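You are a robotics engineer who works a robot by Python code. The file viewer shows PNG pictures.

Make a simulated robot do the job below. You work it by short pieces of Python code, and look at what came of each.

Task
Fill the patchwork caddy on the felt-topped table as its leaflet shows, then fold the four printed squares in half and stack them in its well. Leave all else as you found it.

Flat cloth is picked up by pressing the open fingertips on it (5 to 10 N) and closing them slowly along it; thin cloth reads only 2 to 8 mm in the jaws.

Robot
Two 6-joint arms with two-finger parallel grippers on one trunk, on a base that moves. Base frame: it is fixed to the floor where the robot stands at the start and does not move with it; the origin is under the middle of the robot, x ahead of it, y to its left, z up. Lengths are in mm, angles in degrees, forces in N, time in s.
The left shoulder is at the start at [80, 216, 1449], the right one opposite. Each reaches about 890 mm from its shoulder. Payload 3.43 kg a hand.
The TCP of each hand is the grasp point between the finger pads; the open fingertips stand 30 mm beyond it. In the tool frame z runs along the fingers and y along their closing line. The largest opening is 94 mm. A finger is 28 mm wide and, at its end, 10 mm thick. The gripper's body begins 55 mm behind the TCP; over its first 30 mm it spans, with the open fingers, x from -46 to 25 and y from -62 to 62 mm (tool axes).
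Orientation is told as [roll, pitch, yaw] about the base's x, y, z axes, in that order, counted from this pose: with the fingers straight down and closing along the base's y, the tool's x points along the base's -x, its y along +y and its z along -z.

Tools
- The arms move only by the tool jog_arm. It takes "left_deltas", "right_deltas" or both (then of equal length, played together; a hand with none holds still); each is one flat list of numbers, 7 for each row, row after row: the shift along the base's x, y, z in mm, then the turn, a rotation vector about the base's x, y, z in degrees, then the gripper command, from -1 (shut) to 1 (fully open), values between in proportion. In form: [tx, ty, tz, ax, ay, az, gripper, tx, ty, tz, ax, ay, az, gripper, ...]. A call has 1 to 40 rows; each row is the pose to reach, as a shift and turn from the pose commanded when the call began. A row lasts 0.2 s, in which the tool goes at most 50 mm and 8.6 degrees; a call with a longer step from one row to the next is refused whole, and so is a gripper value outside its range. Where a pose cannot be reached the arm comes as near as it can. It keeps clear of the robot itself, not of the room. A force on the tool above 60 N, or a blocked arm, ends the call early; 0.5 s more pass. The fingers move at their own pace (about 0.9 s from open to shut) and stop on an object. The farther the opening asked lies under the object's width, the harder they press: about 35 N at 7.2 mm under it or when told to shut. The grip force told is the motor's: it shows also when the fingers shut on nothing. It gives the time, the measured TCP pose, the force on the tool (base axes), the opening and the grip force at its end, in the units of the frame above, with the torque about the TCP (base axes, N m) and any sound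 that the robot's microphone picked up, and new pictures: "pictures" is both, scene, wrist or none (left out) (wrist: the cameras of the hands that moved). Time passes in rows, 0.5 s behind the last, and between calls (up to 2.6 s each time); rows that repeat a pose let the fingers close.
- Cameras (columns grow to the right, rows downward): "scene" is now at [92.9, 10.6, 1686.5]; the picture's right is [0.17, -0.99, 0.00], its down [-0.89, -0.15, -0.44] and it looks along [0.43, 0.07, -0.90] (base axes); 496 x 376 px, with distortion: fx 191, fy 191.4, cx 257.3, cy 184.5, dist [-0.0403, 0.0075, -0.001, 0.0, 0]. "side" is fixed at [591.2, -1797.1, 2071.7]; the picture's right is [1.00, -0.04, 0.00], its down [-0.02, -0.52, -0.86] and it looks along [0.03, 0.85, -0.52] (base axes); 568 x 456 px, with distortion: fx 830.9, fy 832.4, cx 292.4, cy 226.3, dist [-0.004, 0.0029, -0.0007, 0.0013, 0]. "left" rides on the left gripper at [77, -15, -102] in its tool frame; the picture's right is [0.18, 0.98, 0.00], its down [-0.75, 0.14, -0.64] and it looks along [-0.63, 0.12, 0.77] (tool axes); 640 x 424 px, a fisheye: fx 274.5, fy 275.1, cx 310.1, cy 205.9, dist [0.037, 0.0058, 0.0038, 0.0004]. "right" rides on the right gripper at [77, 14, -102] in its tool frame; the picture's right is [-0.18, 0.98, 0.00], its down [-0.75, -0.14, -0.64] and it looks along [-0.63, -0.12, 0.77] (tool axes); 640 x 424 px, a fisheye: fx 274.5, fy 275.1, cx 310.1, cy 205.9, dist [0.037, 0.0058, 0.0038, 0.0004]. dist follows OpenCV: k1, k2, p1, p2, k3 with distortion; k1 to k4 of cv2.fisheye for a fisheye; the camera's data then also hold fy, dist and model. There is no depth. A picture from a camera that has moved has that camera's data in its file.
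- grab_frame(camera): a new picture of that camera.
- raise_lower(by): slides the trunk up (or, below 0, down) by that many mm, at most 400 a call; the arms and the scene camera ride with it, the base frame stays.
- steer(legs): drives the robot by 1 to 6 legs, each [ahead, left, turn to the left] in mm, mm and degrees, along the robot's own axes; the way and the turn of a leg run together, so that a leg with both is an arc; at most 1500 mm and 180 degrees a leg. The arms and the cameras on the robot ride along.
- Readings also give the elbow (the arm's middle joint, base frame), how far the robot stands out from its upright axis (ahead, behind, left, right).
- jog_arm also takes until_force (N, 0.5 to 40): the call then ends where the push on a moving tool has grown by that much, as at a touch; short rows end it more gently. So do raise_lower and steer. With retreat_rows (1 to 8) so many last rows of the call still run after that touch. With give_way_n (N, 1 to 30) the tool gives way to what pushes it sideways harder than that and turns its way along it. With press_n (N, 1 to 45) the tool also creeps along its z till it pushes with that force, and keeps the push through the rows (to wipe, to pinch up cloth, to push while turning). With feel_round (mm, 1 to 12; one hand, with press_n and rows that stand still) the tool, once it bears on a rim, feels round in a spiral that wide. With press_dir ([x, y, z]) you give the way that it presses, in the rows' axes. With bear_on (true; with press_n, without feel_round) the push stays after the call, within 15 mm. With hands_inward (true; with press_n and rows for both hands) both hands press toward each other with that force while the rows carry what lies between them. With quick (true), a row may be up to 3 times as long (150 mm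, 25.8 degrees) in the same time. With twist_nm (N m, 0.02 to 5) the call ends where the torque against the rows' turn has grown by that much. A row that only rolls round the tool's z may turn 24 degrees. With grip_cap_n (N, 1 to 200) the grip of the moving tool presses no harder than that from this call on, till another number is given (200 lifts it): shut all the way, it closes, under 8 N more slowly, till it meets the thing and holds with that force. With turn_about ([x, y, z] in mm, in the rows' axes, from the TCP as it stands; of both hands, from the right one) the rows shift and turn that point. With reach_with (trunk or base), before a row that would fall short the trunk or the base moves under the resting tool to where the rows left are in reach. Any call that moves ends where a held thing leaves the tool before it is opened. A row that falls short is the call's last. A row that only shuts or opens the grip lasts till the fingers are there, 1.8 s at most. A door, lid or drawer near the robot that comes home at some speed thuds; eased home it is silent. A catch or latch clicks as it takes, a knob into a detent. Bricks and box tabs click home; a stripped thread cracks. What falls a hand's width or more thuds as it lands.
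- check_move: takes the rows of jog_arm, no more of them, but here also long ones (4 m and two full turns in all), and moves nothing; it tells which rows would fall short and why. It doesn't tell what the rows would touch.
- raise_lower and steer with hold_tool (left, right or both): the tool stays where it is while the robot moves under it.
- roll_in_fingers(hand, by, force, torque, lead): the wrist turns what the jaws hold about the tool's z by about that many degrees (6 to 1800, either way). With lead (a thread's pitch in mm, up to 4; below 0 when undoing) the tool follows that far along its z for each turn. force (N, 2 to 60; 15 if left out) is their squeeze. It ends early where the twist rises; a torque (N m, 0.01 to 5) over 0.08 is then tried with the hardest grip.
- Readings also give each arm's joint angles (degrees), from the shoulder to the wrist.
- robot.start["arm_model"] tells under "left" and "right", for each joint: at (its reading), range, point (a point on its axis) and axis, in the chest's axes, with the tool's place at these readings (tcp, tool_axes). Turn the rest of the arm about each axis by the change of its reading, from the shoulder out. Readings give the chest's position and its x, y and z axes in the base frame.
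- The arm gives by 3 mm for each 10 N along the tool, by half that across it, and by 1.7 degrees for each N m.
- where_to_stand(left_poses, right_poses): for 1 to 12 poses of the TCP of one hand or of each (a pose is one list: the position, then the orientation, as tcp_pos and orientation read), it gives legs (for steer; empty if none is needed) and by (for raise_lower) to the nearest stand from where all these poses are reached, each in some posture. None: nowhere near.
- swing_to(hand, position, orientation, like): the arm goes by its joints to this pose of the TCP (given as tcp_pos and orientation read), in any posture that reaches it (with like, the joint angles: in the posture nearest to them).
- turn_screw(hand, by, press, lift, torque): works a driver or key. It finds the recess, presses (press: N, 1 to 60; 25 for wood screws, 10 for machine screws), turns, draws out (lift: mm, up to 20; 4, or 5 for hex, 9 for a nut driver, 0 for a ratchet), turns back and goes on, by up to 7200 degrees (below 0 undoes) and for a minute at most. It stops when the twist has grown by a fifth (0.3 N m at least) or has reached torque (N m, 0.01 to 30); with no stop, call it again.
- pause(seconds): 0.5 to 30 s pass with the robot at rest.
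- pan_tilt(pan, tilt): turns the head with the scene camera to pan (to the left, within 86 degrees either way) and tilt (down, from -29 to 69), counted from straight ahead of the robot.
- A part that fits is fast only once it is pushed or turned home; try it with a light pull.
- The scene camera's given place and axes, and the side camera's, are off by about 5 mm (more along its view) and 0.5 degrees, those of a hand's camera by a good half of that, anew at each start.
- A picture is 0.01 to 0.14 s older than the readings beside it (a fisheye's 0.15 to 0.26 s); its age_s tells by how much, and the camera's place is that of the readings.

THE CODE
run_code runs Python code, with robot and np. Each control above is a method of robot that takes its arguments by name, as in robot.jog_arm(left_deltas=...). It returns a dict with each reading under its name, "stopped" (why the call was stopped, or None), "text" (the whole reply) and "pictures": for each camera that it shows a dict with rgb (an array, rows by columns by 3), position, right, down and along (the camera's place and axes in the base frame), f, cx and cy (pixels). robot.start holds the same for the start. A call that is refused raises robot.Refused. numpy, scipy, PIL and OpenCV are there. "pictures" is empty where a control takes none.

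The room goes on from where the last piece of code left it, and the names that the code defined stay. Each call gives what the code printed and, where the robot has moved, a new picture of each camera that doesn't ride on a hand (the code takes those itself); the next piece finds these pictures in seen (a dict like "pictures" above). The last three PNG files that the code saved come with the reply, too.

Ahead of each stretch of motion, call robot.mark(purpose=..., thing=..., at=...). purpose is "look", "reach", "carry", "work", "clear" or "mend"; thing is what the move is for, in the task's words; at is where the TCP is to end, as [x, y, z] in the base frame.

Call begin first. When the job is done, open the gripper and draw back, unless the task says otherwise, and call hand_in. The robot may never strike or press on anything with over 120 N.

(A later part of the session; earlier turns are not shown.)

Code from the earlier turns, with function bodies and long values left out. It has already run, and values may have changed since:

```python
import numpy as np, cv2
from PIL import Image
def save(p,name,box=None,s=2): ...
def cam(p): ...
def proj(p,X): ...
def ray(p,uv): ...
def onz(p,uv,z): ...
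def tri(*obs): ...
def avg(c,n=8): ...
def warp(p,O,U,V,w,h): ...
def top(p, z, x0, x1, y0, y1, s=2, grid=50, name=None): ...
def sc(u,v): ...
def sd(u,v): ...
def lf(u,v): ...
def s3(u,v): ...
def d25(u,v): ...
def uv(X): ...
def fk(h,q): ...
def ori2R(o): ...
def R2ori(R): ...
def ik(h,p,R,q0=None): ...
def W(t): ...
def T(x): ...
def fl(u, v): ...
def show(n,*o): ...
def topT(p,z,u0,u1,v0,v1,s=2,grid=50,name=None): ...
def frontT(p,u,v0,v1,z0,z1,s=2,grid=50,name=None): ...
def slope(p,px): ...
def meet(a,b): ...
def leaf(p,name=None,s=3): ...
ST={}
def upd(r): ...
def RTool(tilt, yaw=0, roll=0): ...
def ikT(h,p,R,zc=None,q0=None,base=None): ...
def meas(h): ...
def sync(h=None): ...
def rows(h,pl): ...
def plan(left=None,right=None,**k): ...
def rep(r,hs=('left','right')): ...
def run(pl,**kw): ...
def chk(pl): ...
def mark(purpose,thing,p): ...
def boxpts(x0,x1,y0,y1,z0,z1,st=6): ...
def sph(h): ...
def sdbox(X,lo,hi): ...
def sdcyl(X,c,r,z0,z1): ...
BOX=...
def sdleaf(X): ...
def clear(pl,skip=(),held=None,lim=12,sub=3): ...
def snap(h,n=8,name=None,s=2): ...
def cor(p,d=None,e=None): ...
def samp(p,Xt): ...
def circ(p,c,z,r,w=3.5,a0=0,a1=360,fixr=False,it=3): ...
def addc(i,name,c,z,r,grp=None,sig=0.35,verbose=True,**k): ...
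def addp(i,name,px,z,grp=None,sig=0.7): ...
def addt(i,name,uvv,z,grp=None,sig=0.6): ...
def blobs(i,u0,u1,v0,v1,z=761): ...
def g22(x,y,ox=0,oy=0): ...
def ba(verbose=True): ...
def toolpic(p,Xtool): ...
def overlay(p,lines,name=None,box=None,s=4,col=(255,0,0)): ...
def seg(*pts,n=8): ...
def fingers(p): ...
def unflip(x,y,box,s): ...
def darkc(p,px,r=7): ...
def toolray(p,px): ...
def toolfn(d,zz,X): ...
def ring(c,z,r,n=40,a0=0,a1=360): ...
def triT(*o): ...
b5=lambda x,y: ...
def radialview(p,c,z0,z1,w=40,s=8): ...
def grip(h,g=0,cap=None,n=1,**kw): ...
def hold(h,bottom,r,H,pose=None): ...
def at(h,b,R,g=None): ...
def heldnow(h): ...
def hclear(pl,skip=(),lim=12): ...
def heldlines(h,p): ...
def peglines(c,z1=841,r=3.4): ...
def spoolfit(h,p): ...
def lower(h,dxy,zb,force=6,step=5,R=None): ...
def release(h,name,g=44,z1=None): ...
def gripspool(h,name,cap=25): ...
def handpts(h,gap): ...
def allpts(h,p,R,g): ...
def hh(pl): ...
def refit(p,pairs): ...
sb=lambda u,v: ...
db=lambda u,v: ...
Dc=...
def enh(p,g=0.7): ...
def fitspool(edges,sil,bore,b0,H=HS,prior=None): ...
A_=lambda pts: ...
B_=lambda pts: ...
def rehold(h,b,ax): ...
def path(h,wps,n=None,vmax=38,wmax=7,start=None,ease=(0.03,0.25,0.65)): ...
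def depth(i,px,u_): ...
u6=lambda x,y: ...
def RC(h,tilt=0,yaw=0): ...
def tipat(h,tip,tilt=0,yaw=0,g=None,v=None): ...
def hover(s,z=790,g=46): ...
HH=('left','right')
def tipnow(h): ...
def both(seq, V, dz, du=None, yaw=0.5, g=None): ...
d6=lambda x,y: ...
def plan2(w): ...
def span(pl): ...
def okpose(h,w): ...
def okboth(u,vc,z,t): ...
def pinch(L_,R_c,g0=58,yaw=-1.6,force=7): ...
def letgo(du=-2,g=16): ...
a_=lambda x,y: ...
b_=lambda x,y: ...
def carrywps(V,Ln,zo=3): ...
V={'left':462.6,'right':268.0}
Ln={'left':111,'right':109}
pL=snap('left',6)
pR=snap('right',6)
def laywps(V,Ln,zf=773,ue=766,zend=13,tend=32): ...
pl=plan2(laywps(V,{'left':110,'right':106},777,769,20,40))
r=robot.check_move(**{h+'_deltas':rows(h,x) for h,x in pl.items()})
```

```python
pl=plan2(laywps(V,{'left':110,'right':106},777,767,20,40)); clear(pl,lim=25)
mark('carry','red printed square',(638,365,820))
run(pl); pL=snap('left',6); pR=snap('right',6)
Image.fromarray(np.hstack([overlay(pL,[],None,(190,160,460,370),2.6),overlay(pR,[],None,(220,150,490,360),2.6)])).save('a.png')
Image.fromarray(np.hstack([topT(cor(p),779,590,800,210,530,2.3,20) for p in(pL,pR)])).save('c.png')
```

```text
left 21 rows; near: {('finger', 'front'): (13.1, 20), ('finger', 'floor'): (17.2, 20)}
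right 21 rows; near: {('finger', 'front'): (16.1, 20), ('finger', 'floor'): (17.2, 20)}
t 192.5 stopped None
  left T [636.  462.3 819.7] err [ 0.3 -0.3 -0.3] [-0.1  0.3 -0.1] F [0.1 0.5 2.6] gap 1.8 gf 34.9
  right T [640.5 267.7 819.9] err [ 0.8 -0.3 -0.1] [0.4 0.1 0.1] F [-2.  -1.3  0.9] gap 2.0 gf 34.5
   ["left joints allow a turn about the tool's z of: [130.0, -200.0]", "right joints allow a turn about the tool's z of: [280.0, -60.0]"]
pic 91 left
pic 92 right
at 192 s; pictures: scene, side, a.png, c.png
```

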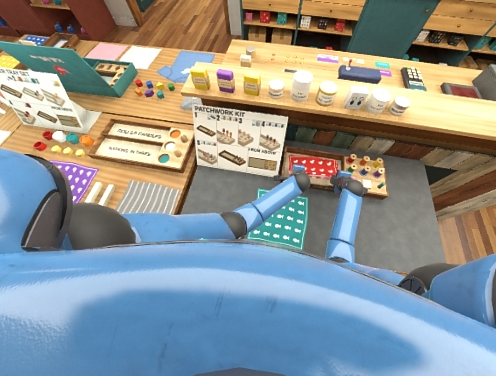

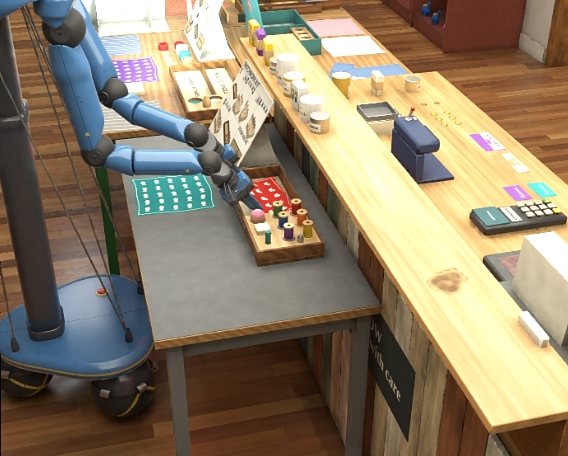

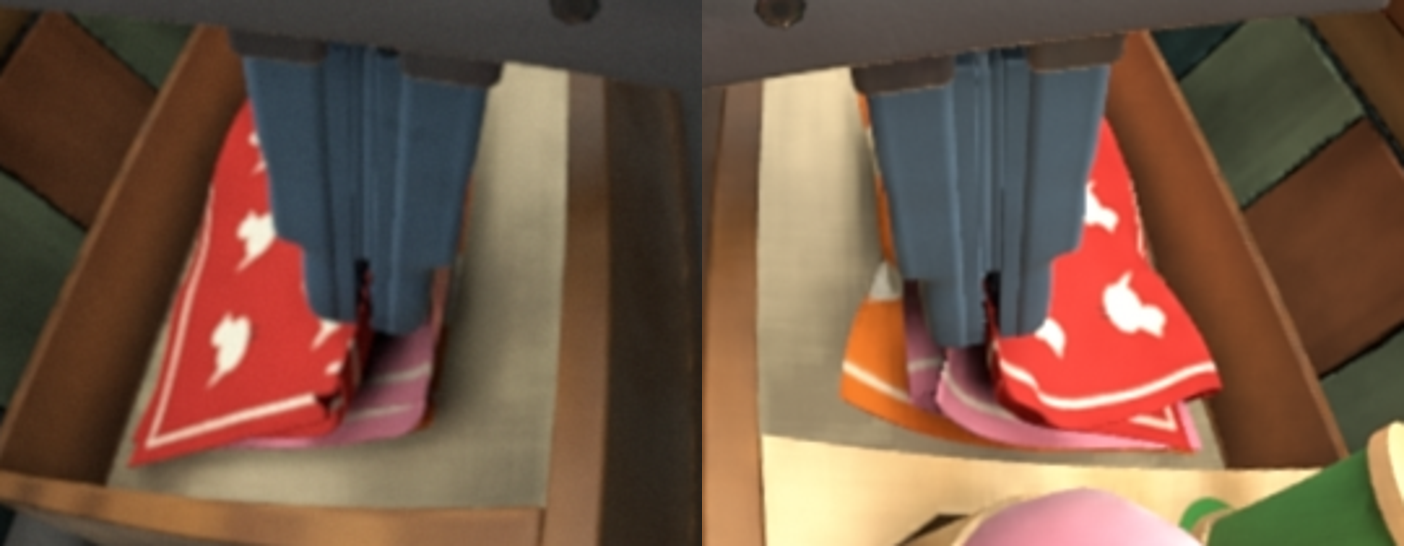

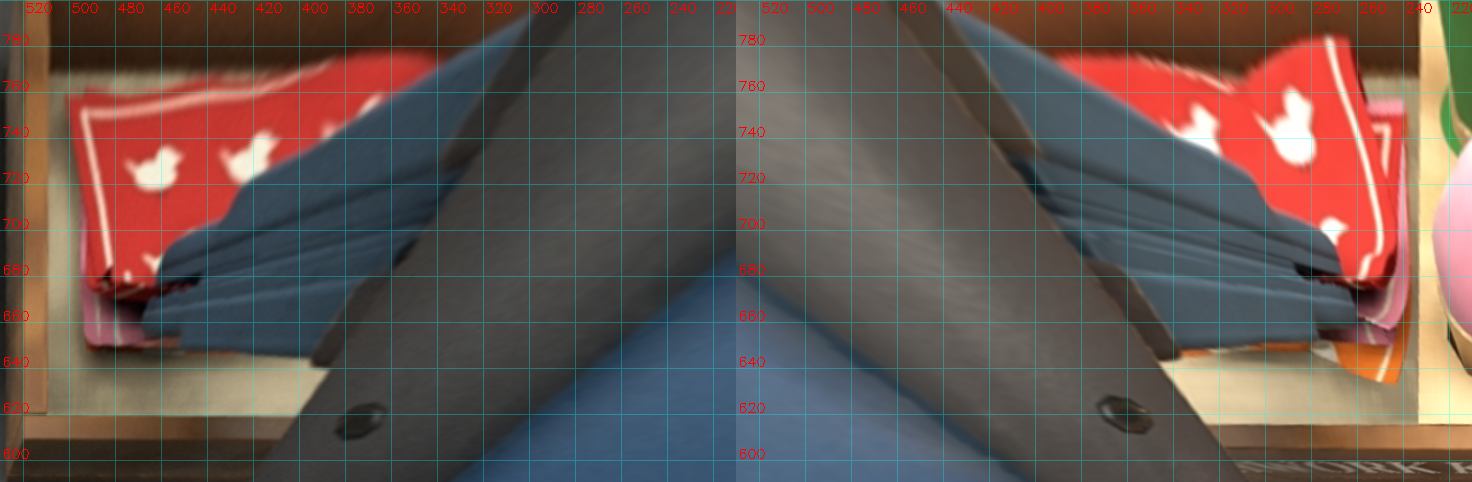

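```python
import inspect
pL=avg('left',4); pR=avg('right',4)
save(pL,'L.png',None,2) if True else None
save(pR,'R.png',None,2)
save(avg('side',6),'a.png',(200,150,330,280),8)
```

```text
at 192 s; pictures: L.png, R.png, a.png
```

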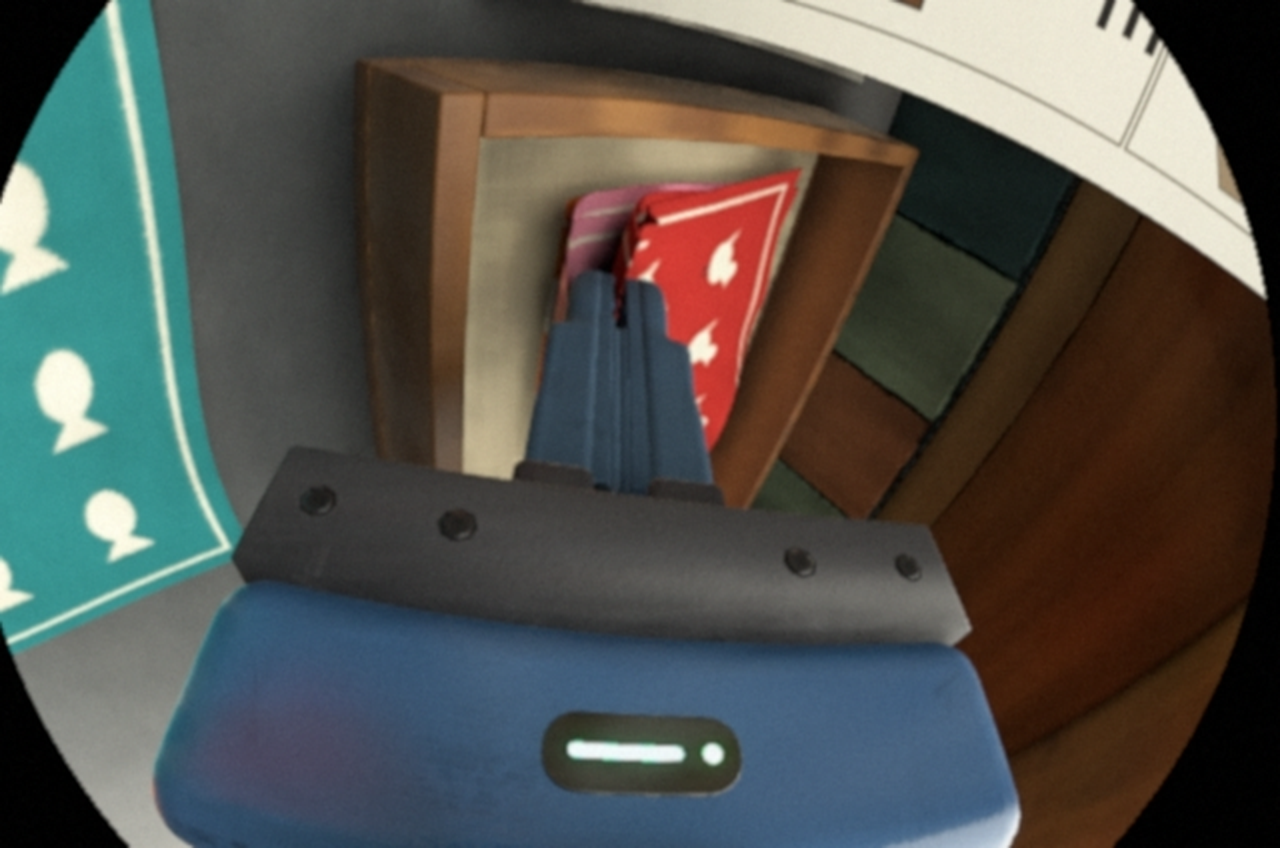

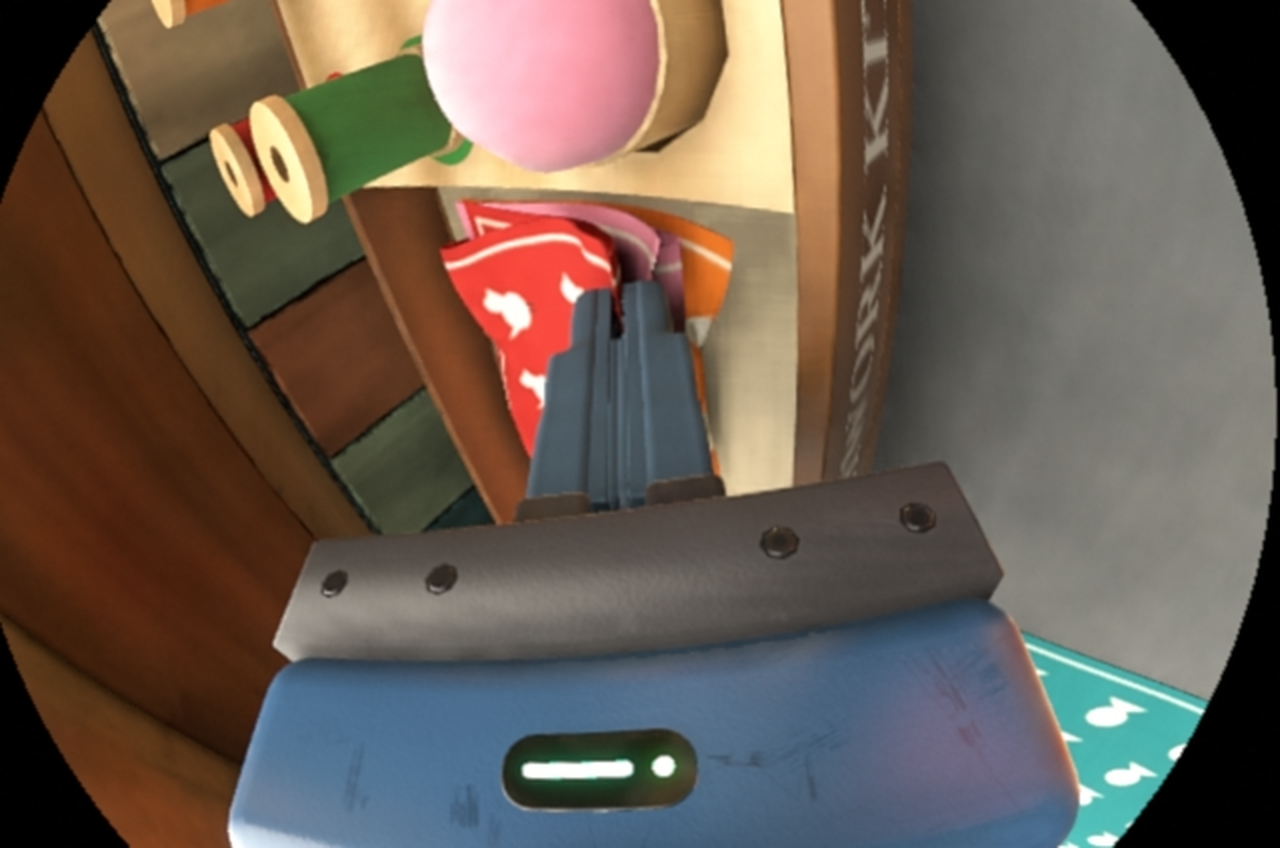

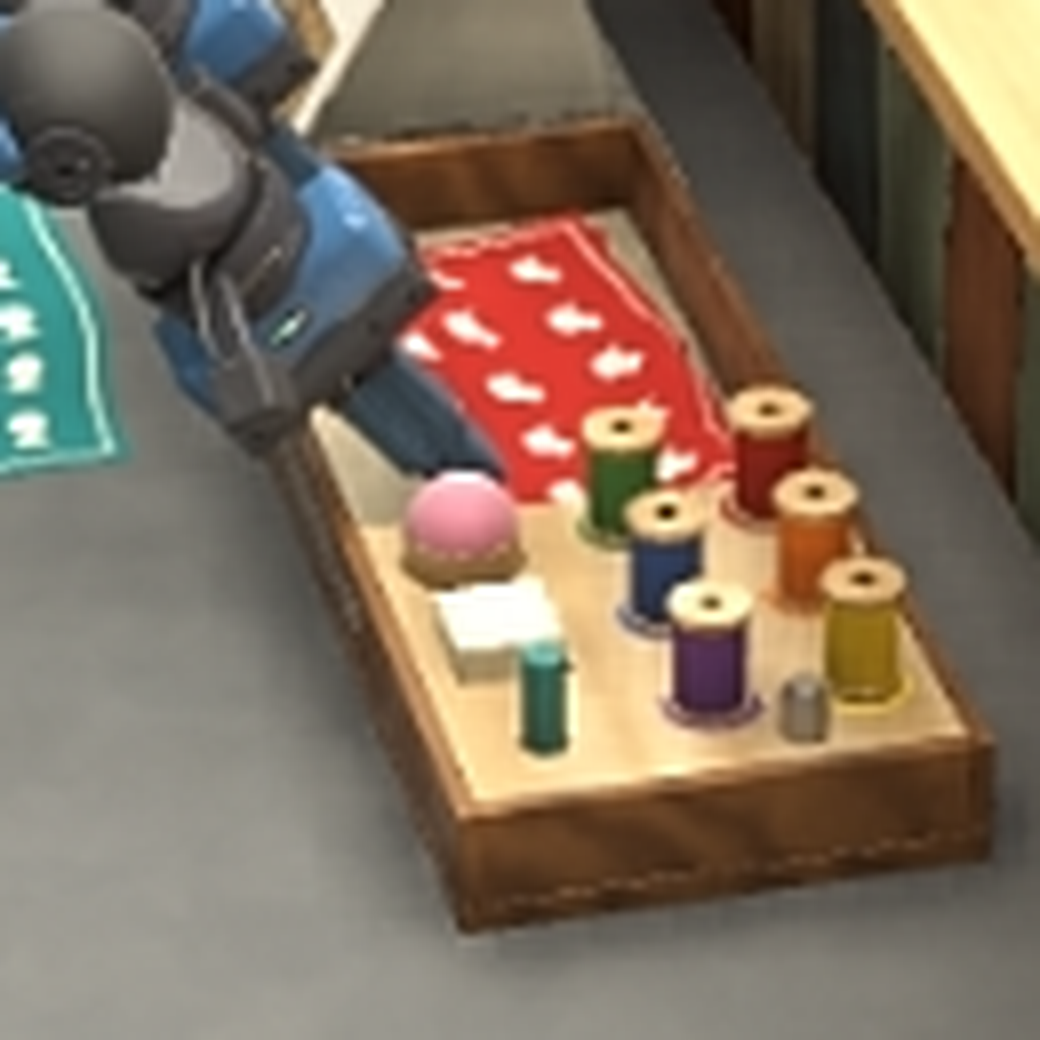

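```python
pR=snap('right',12); pL=snap('left',12)
save(pR,'R.png',(200,80,380,270),6)
save(pL,'L.png',(260,70,420,250),6)
ps=avg('scene',12)
save(ps,'s.png',None,2)
print(ST.keys())
```

```text
pic 93 right
pic 94 left
dict_keys(['stopped', 'clock', 'left_tcp_pos', 'left_orientation', 'left_force', 'left_moment', 'left_finger_gap', 'left_finger_force', 'left_joint angles', 'left_elbow', 'right_tcp_pos', 'right_orientation', 'right_force', 'right_moment', 'right_finger_gap', 'right_finger_force', 'right_joint angles', 'right_elbow', 'trunk travel left (down, up)', 'robot x, y, heading', 'stands out', 'chest position', 'chest axes', 'head pan, tilt', "left joints allow a turn about the tool's z of", "right joints allow a turn about the tool's z of", 'left_mean force', 'right_mean force', 'stopped in row 9 (right hand)', 'stopped in row 9 (left hand)'])
at 192 s; pictures: R.png, L.png, s.png
```

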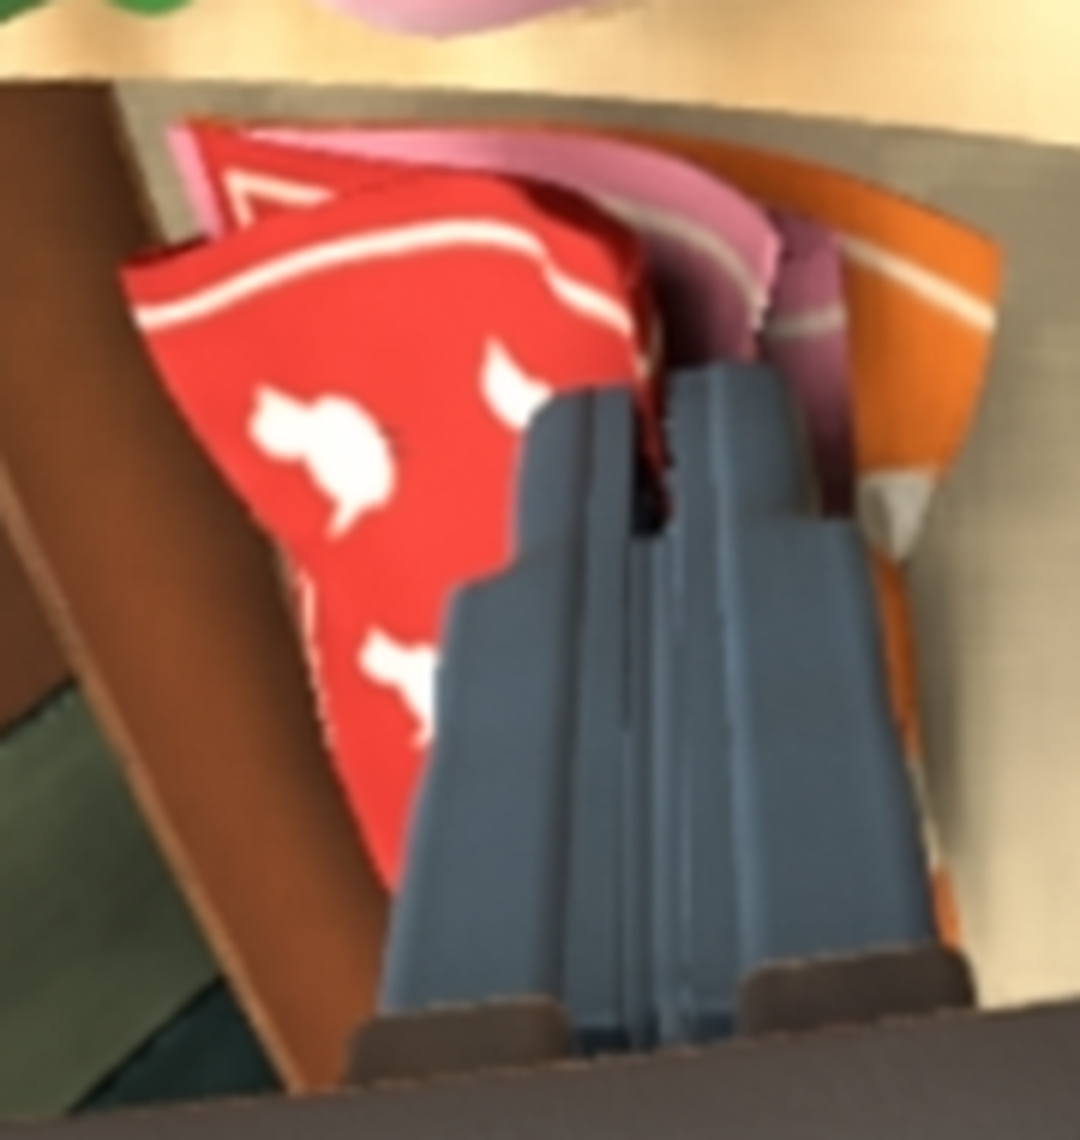

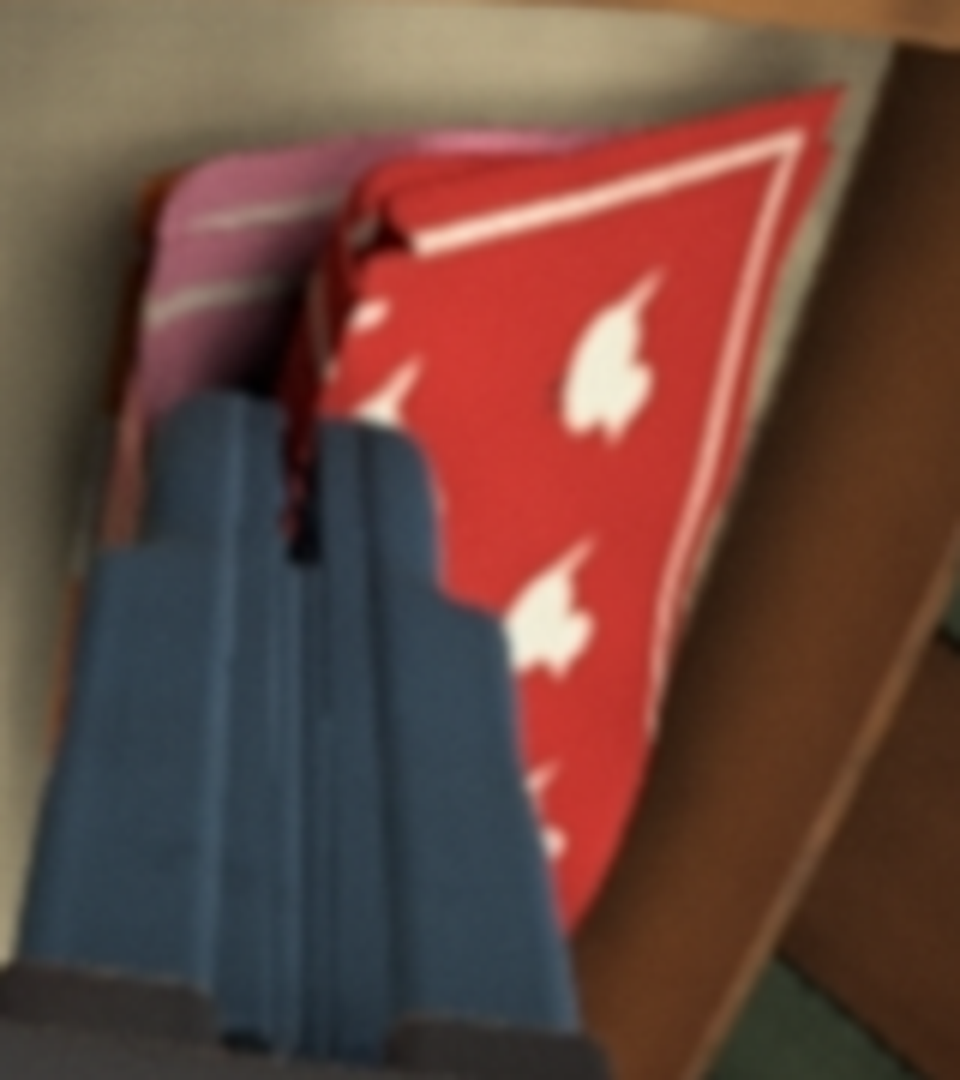

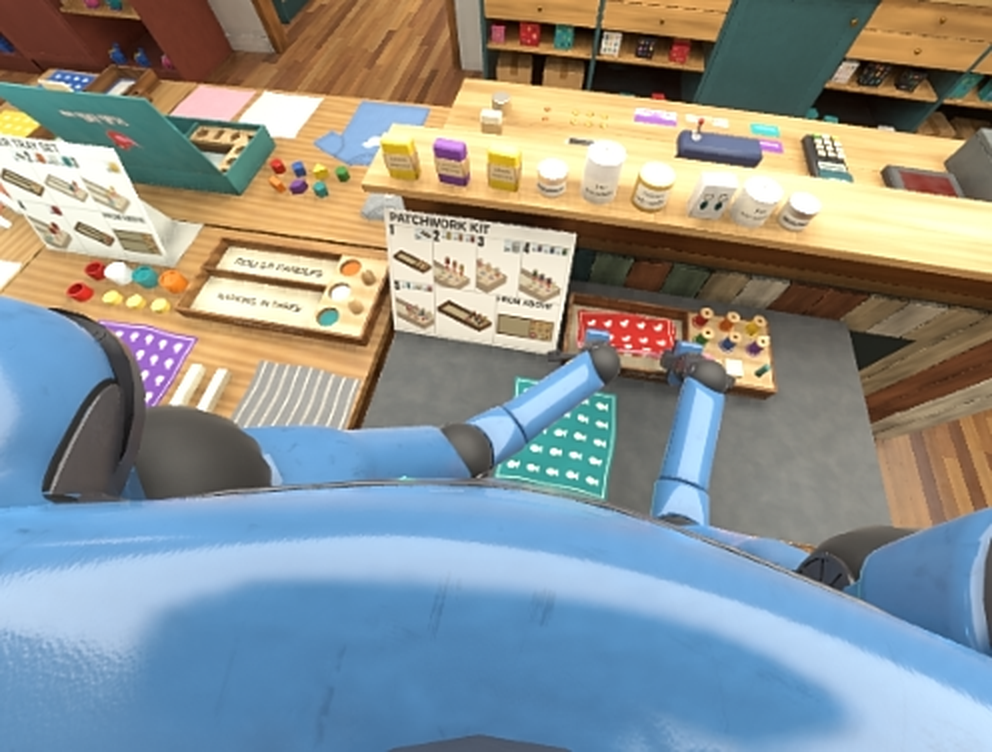

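```python
ps=avg('scene',30)
save(ps,'s.png',(275,140,355,190),14)
im1=topT(cor(pR),785,590,810,210,400,4,20)
im2=topT(cor(pL),785,590,810,340,530,4,20)
Image.fromarray(np.hstack([im2,im1])).save('t.png')
save(avg('side',20),'a.png',(245,170,305,225),16)
for h in HH: print(h,meas(h)[0],tipnow(h),ST[h+'_force'])
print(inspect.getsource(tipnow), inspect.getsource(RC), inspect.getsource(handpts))
print(BOX)
```

```text
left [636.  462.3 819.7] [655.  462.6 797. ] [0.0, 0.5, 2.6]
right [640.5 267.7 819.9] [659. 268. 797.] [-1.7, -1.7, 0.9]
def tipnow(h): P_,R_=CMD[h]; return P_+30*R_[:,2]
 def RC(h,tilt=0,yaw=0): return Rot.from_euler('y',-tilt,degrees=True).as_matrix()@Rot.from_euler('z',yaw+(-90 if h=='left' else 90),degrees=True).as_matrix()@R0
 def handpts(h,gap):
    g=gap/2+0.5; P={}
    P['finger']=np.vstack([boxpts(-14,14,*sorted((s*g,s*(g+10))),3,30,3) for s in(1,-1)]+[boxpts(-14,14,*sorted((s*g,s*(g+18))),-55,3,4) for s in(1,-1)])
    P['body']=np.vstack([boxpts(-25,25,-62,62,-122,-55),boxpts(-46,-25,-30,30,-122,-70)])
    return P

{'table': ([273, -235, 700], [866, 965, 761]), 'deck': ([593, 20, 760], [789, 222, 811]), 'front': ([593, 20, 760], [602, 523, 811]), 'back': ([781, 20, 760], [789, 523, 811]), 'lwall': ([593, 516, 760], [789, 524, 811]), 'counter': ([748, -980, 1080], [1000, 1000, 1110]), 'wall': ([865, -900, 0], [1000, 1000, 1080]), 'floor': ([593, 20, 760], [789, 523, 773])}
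at 192 s; pictures: s.png, t.png, a.png
```

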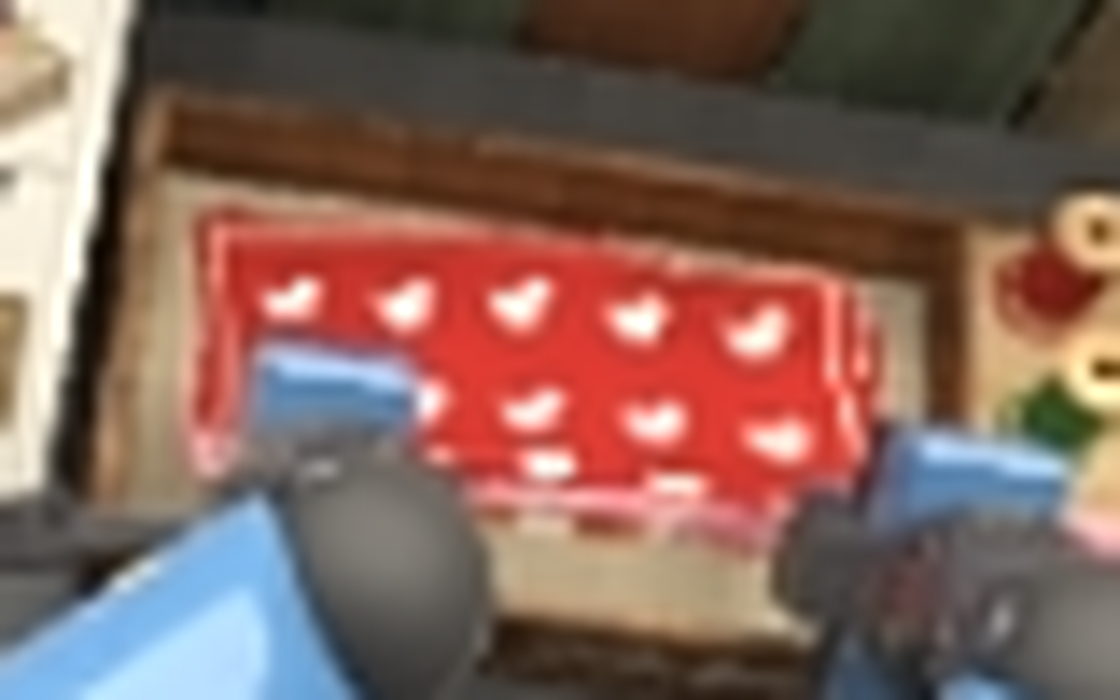

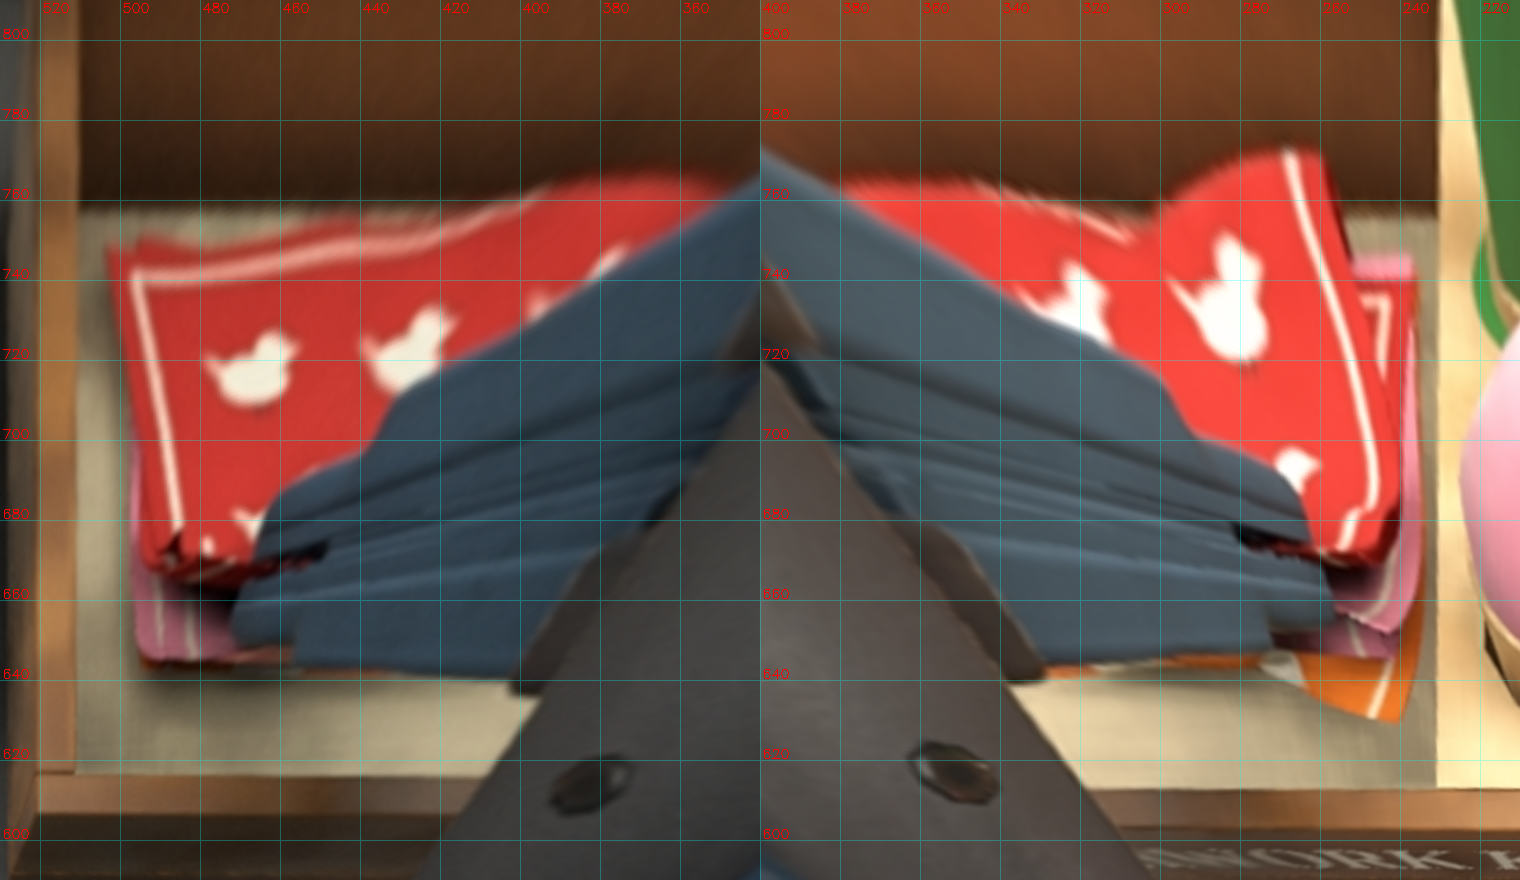

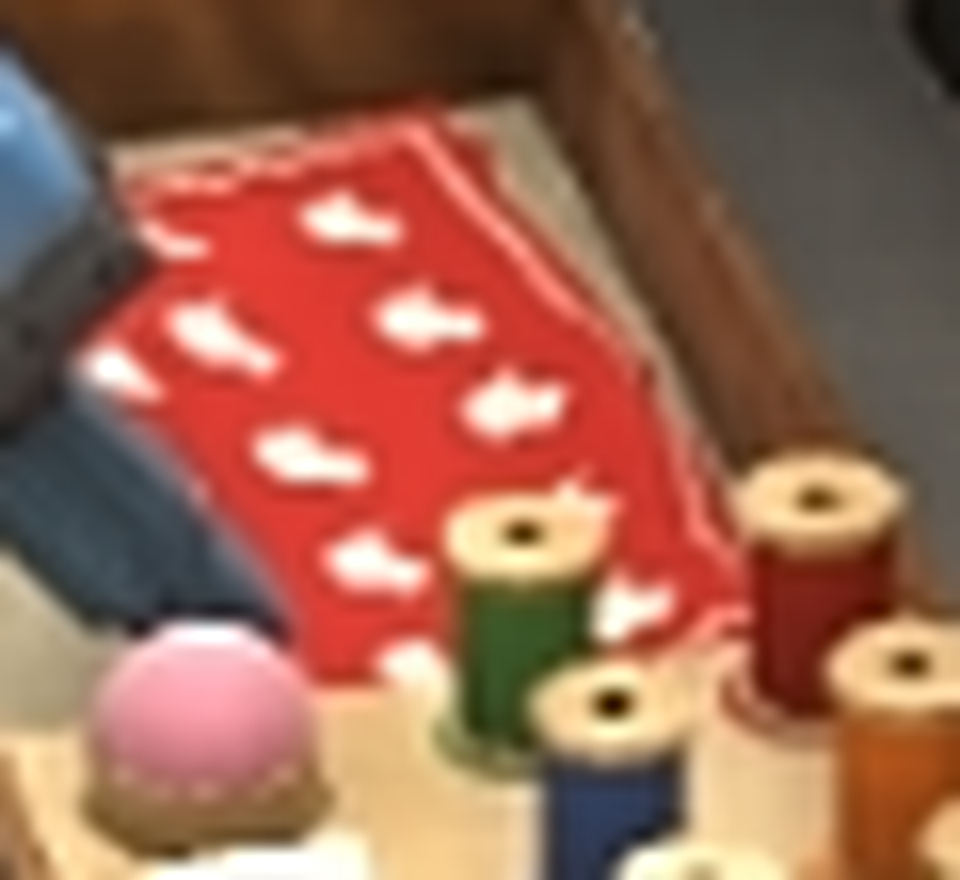

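```python
for nm,p,px,sp in [('R duck1',pR,(200+335/6-0.42,80+450/6-0.42),(245+635/16-0.47,170+605/16-0.47)),
   ('R duck2',pR,(200+415/6-0.42,80+675/6-0.42),(245+575/16-0.47,170+505/16-0.47)),
   ('L duck1',pL,(260+605/6-0.42,70+370/6-0.42),(245+345/16-0.47,170+220/16-0.47)),
   ('L duck2',pL,(260+548/6-0.42,70+625/6-0.42),(245+425/16-0.47,170+320/16-0.47)),
   ('L corner',pL,(260+798/6-0.42,70+135/6-0.42),(245+415/16-0.47,170+128/16-0.47))]:
    X,e=tri((cor(p),px),(Dc,sp)); print(nm,T(X),e)
for z in (778,785,792,799):
    print(z,[T(onz(cor(pR),(200+a/6-0.42,80+b/6-0.42),z)).round(0) for a,b in [(122,268),(140,322),(190,122),(232,178)]])
print(T(cor(pR)['position']),T(ps['position']))
```

```text
R duck1 [740.7 287.5 780.3] [0.9, 0.9]
R duck2 [738.6 326.1 781.4] [1.2, 1.2]
L duck1 [725.1 461.8 778.1] [0.8, 0.8]
L duck2 [731.9 419.2 777. ] [1.4, 1.4]
L corner [748.  494.8 779.8] [1.1, 1.1]
778 [array([784., 264., 778.]), array([785., 274., 778.]), array([752., 239., 778.]), array([746., 247., 778.])]
785 [array([771., 259., 785.]), array([771., 268., 785.]), array([740., 236., 785.]), array([735., 243., 785.])]
792 [array([757., 255., 792.]), array([757., 263., 792.]), array([728., 233., 792.]), array([723., 240., 792.])]
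799 [array([743., 250., 799.]), array([744., 257., 799.]), array([717., 230., 799.]), array([712., 236., 799.])]
[564.5 186.5 890.4] [ 165.7  575.8 1620.4]
at 192 s; pictures: none, as the robot has not moved
```

```python
a={h:tipnow(h) for h in HH}
w={'left':[tipat('left',(646,a['left'][1],800),36,0.5,0,6)],'right':[tipat('right',(644.5,a['right'][1],801),36,0.5,0,6)]}
pl=plan2(w); print(span(pl)); clear(pl,lim=25,skip=('table','floor')); print(chk(pl))
```

```text
span [194.6 194.6 194.6 194.6 194.6]
None
left 5 rows; near: {('finger', 'front'): (10.5, 3)}
right 5 rows; near: {('finger', 'front'): (10.0, 4)}
every row is in reach
None
at 192 s; pictures: scene, side
```

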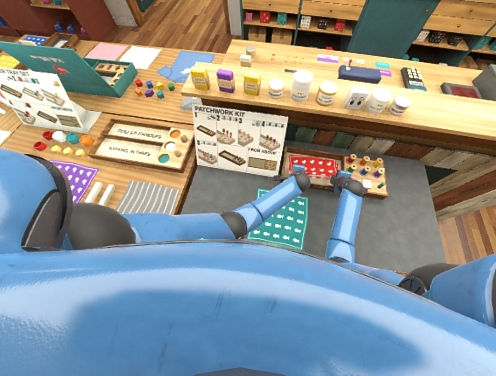

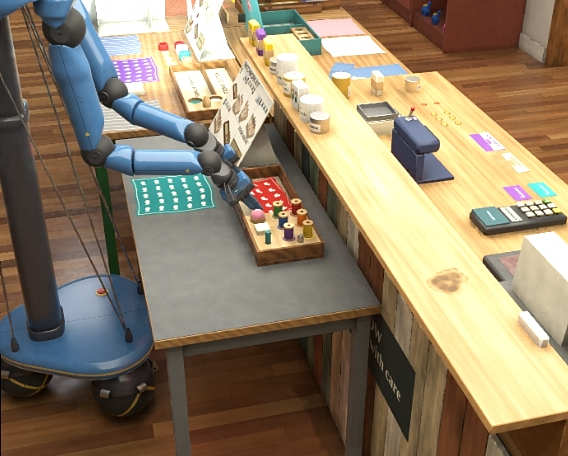

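```python
mark('work','red printed square',pl['right'][-1][0])
run(pl)
pR=snap('right',12); pL=snap('left',12)
pR=snap('right',12); pL=snap('left',12)
im1=topT(cor(pR),780,590,810,210,400,4,20)
im2=topT(cor(pL),780,590,810,340,530,4,20)
Image.fromarray(np.hstack([im2,im1])).save('t.png')
save(avg('side',20),'a.png',(245,170,305,225),16)
save(pR,'R.png',(200,80,380,270),6)
```

```text
t 194.0 stopped None
  left T [628.6 462.4 824. ] err [ 0.3 -0.2 -0.3] [-0.3 -0.  -0.2] F [ 0.3 -0.2  0.8] gap 1.8 gf 35.0
  right T [627.6 267.5 825.1] err [ 0.7 -0.5 -0.2] [ 0.3 -0.1  0.1] F [-2.   0.6  1.1] gap 2.0 gf 34.2
   ["left joints allow a turn about the tool's z of: [130.0, -210.0]", "right joints allow a turn about the tool's z of: [270.0, -60.0]"]
pic 95 right
pic 96 left
pic 97 right
pic 98 left
at 194 s; pictures: scene, side, t.png, a.png, R.png
```

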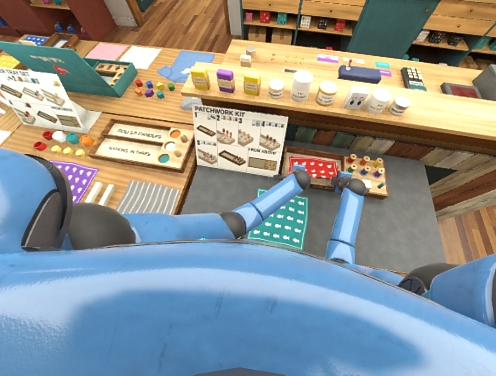

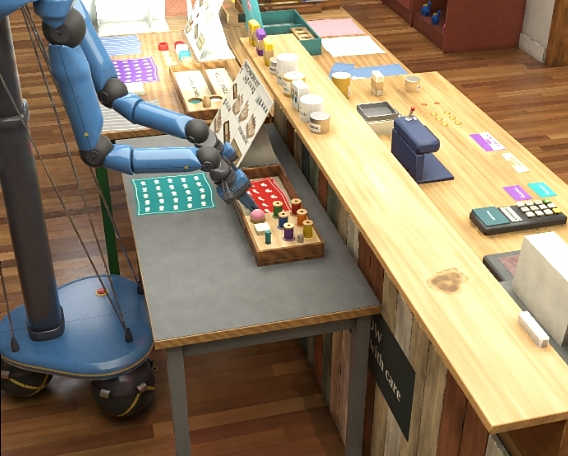

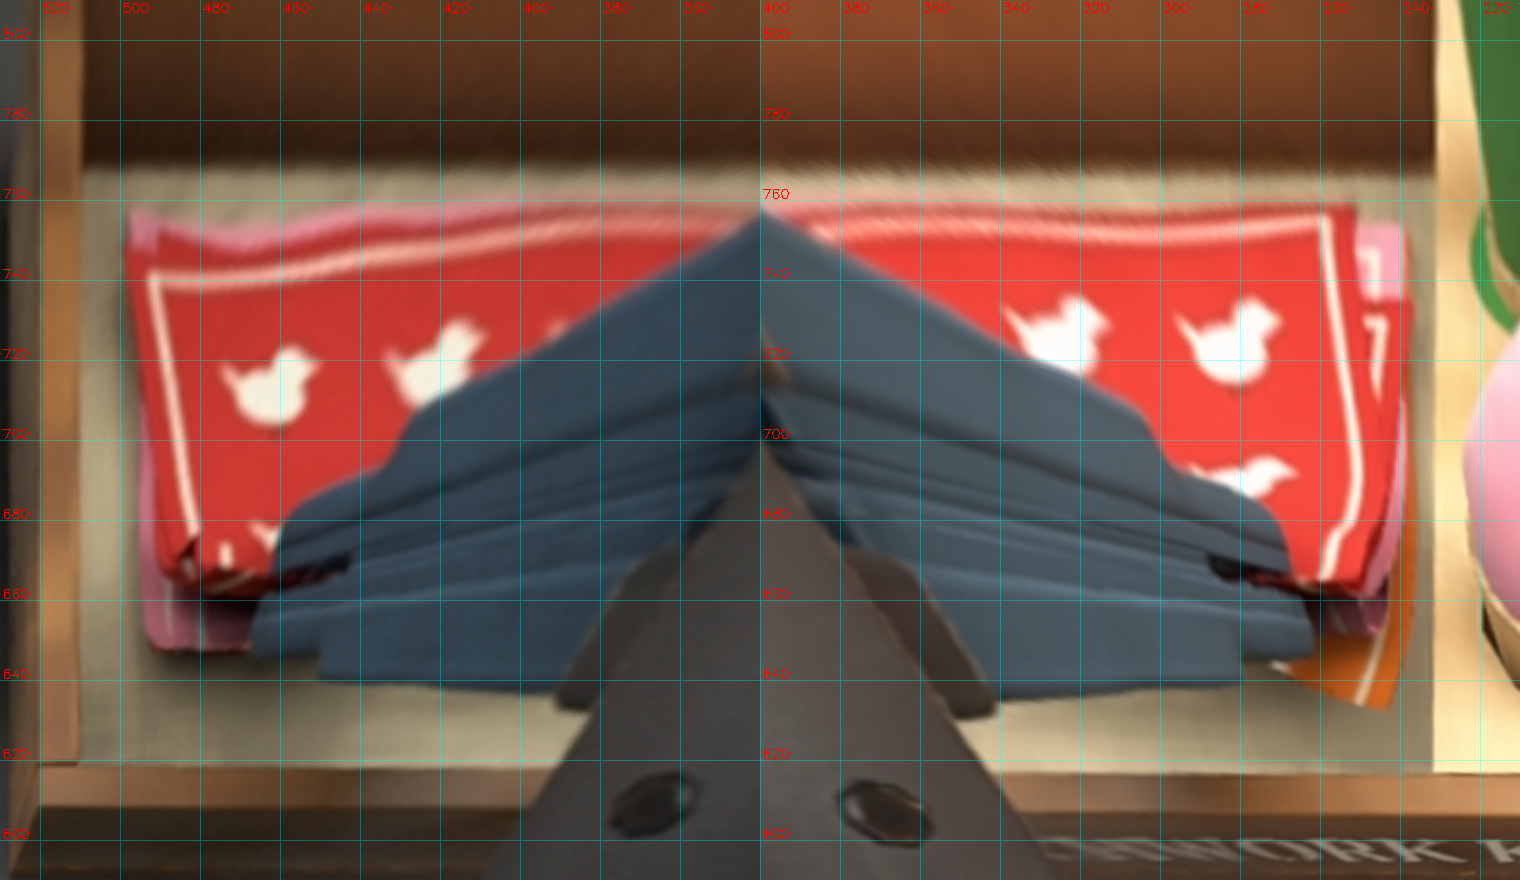

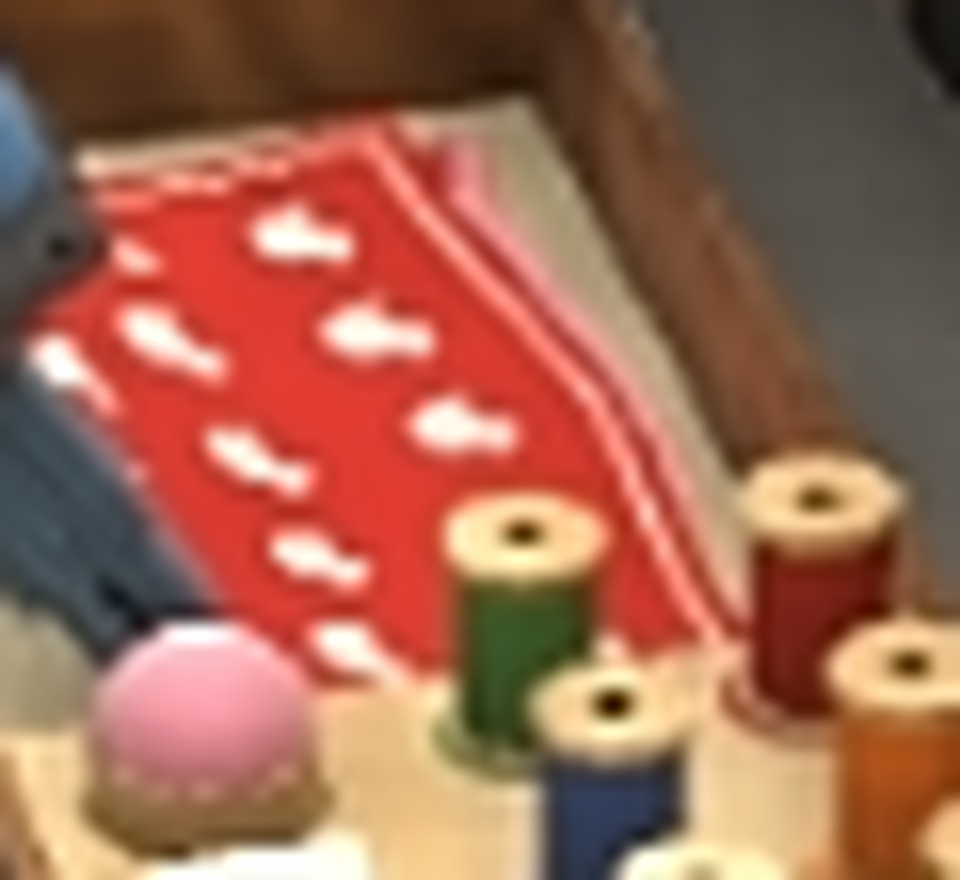

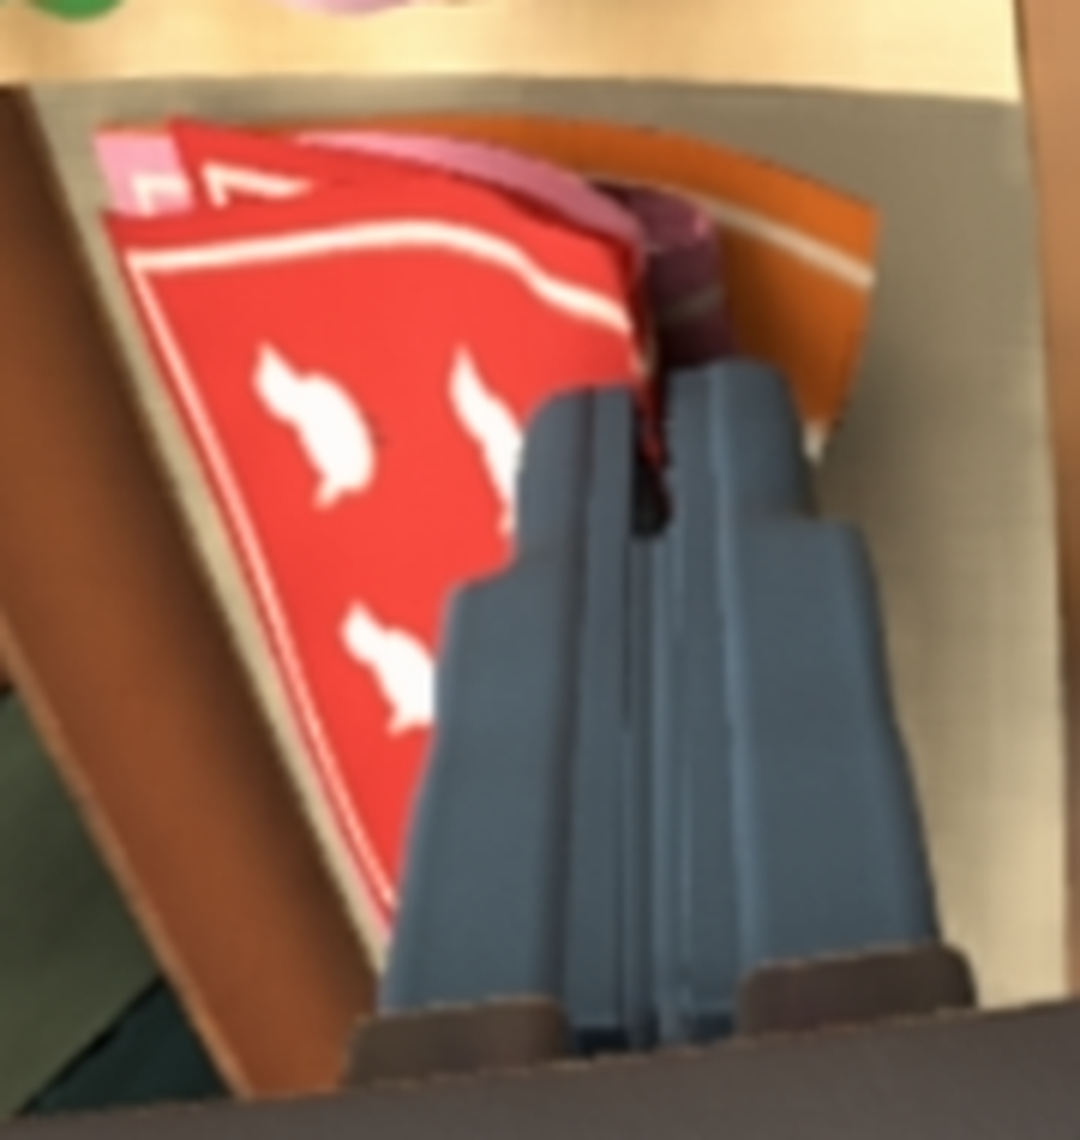

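```python
for z in (774,777,780,783,786):
    s=[T(onz(Dc,(245+a/16-0.47,170+b/16-0.47),z)).round(0)[:2] for a,b in [(715,635),(680,575),(650,515),(620,450),(590,400)]]
    r=[T(onz(cor(pR),(200+a/6-0.42,80+b/6-0.42),z)).round(0)[:2] for a,b in [(132,260),(200,410),(270,600),(330,760),(390,900)]]
    c=[T(onz(cor(pR),(200+a/6-0.42,80+b/6-0.42),z)).round(0)[:2] for a,b in [(103,213),(132,260),(174,120),(210,172),(93,135),(138,182)]]
    print(z,'side',s,'\n   right',r,'\n   corners top/topline/bot/botline/pink/pinkline',c)
for nm,p,px,sp in [('R duck2',pR,(200+395/6-0.42,80+670/6-0.42),(245+520/16-0.47,170+525/16-0.47))]:
    pass
```

```text
774 side [array([756., 285.]), array([756., 309.]), array([756., 334.]), array([757., 360.]), array([756., 382.])] 
   right [array([765., 262.]), array([761., 288.]), array([762., 325.]), array([763., 360.]), array([762., 395.])] 
   corners top/topline/bot/botline/pink/pinkline [array([768., 255.]), array([765., 262.]), array([742., 240.]), array([738., 247.]), array([763., 242.]), array([756., 249.])]
777 side [array([755., 280.]), array([754., 304.]), array([755., 328.]), array([755., 355.]), array([755., 377.])] 
   right [array([760., 260.]), array([756., 286.]), array([757., 321.]), array([758., 356.]), array([757., 390.])] 
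   corners top/topline/bot/botline/pink/pinkline [array([763., 253.]), array([760., 260.]), array([738., 238.]), array([734., 246.]), array([758., 241.]), array([751., 248.])]
780 side [array([754., 275.]), array([753., 299.]), array([753., 323.]), array([754., 350.]), array([753., 371.])] 
   right [array([755., 259.]), array([751., 283.]), array([752., 318.]), array([753., 352.]), array([752., 386.])] 
   corners top/topline/bot/botline/pink/pinkline [array([758., 251.]), array([755., 259.]), array([734., 237.]), array([730., 244.]), array([753., 239.]), array([747., 246.])]
783 side [array([752., 270.]), array([752., 294.]), array([752., 318.]), array([753., 345.]), array([752., 366.])] 
   right [array([750., 257.]), array([747., 281.]), array([747., 315.]), array([748., 348.]), array([747., 381.])] 
   corners top/topline/bot/botline/pink/pinkline [array([753., 250.]), array([750., 257.]), array([729., 236.]), array([725., 243.]), array([749., 238.]), array([742., 245.])]
786 side [array([751., 265.]), array([750., 289.]), array([751., 313.]), array([751., 340.]), array([751., 361.])] 
   right [array([745., 255.]), array([742., 278.]), array([742., 311.]), array([743., 344.]), array([742., 376.])] 
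   corners top/topline/bot/botline/pink/pinkline [array([748., 248.]), array([745., 255.]), array([725., 235.]), array([721., 242.]), array([744., 237.]), array([737., 243.])]
at 194 s; pictures: none, as the robot has not moved
```

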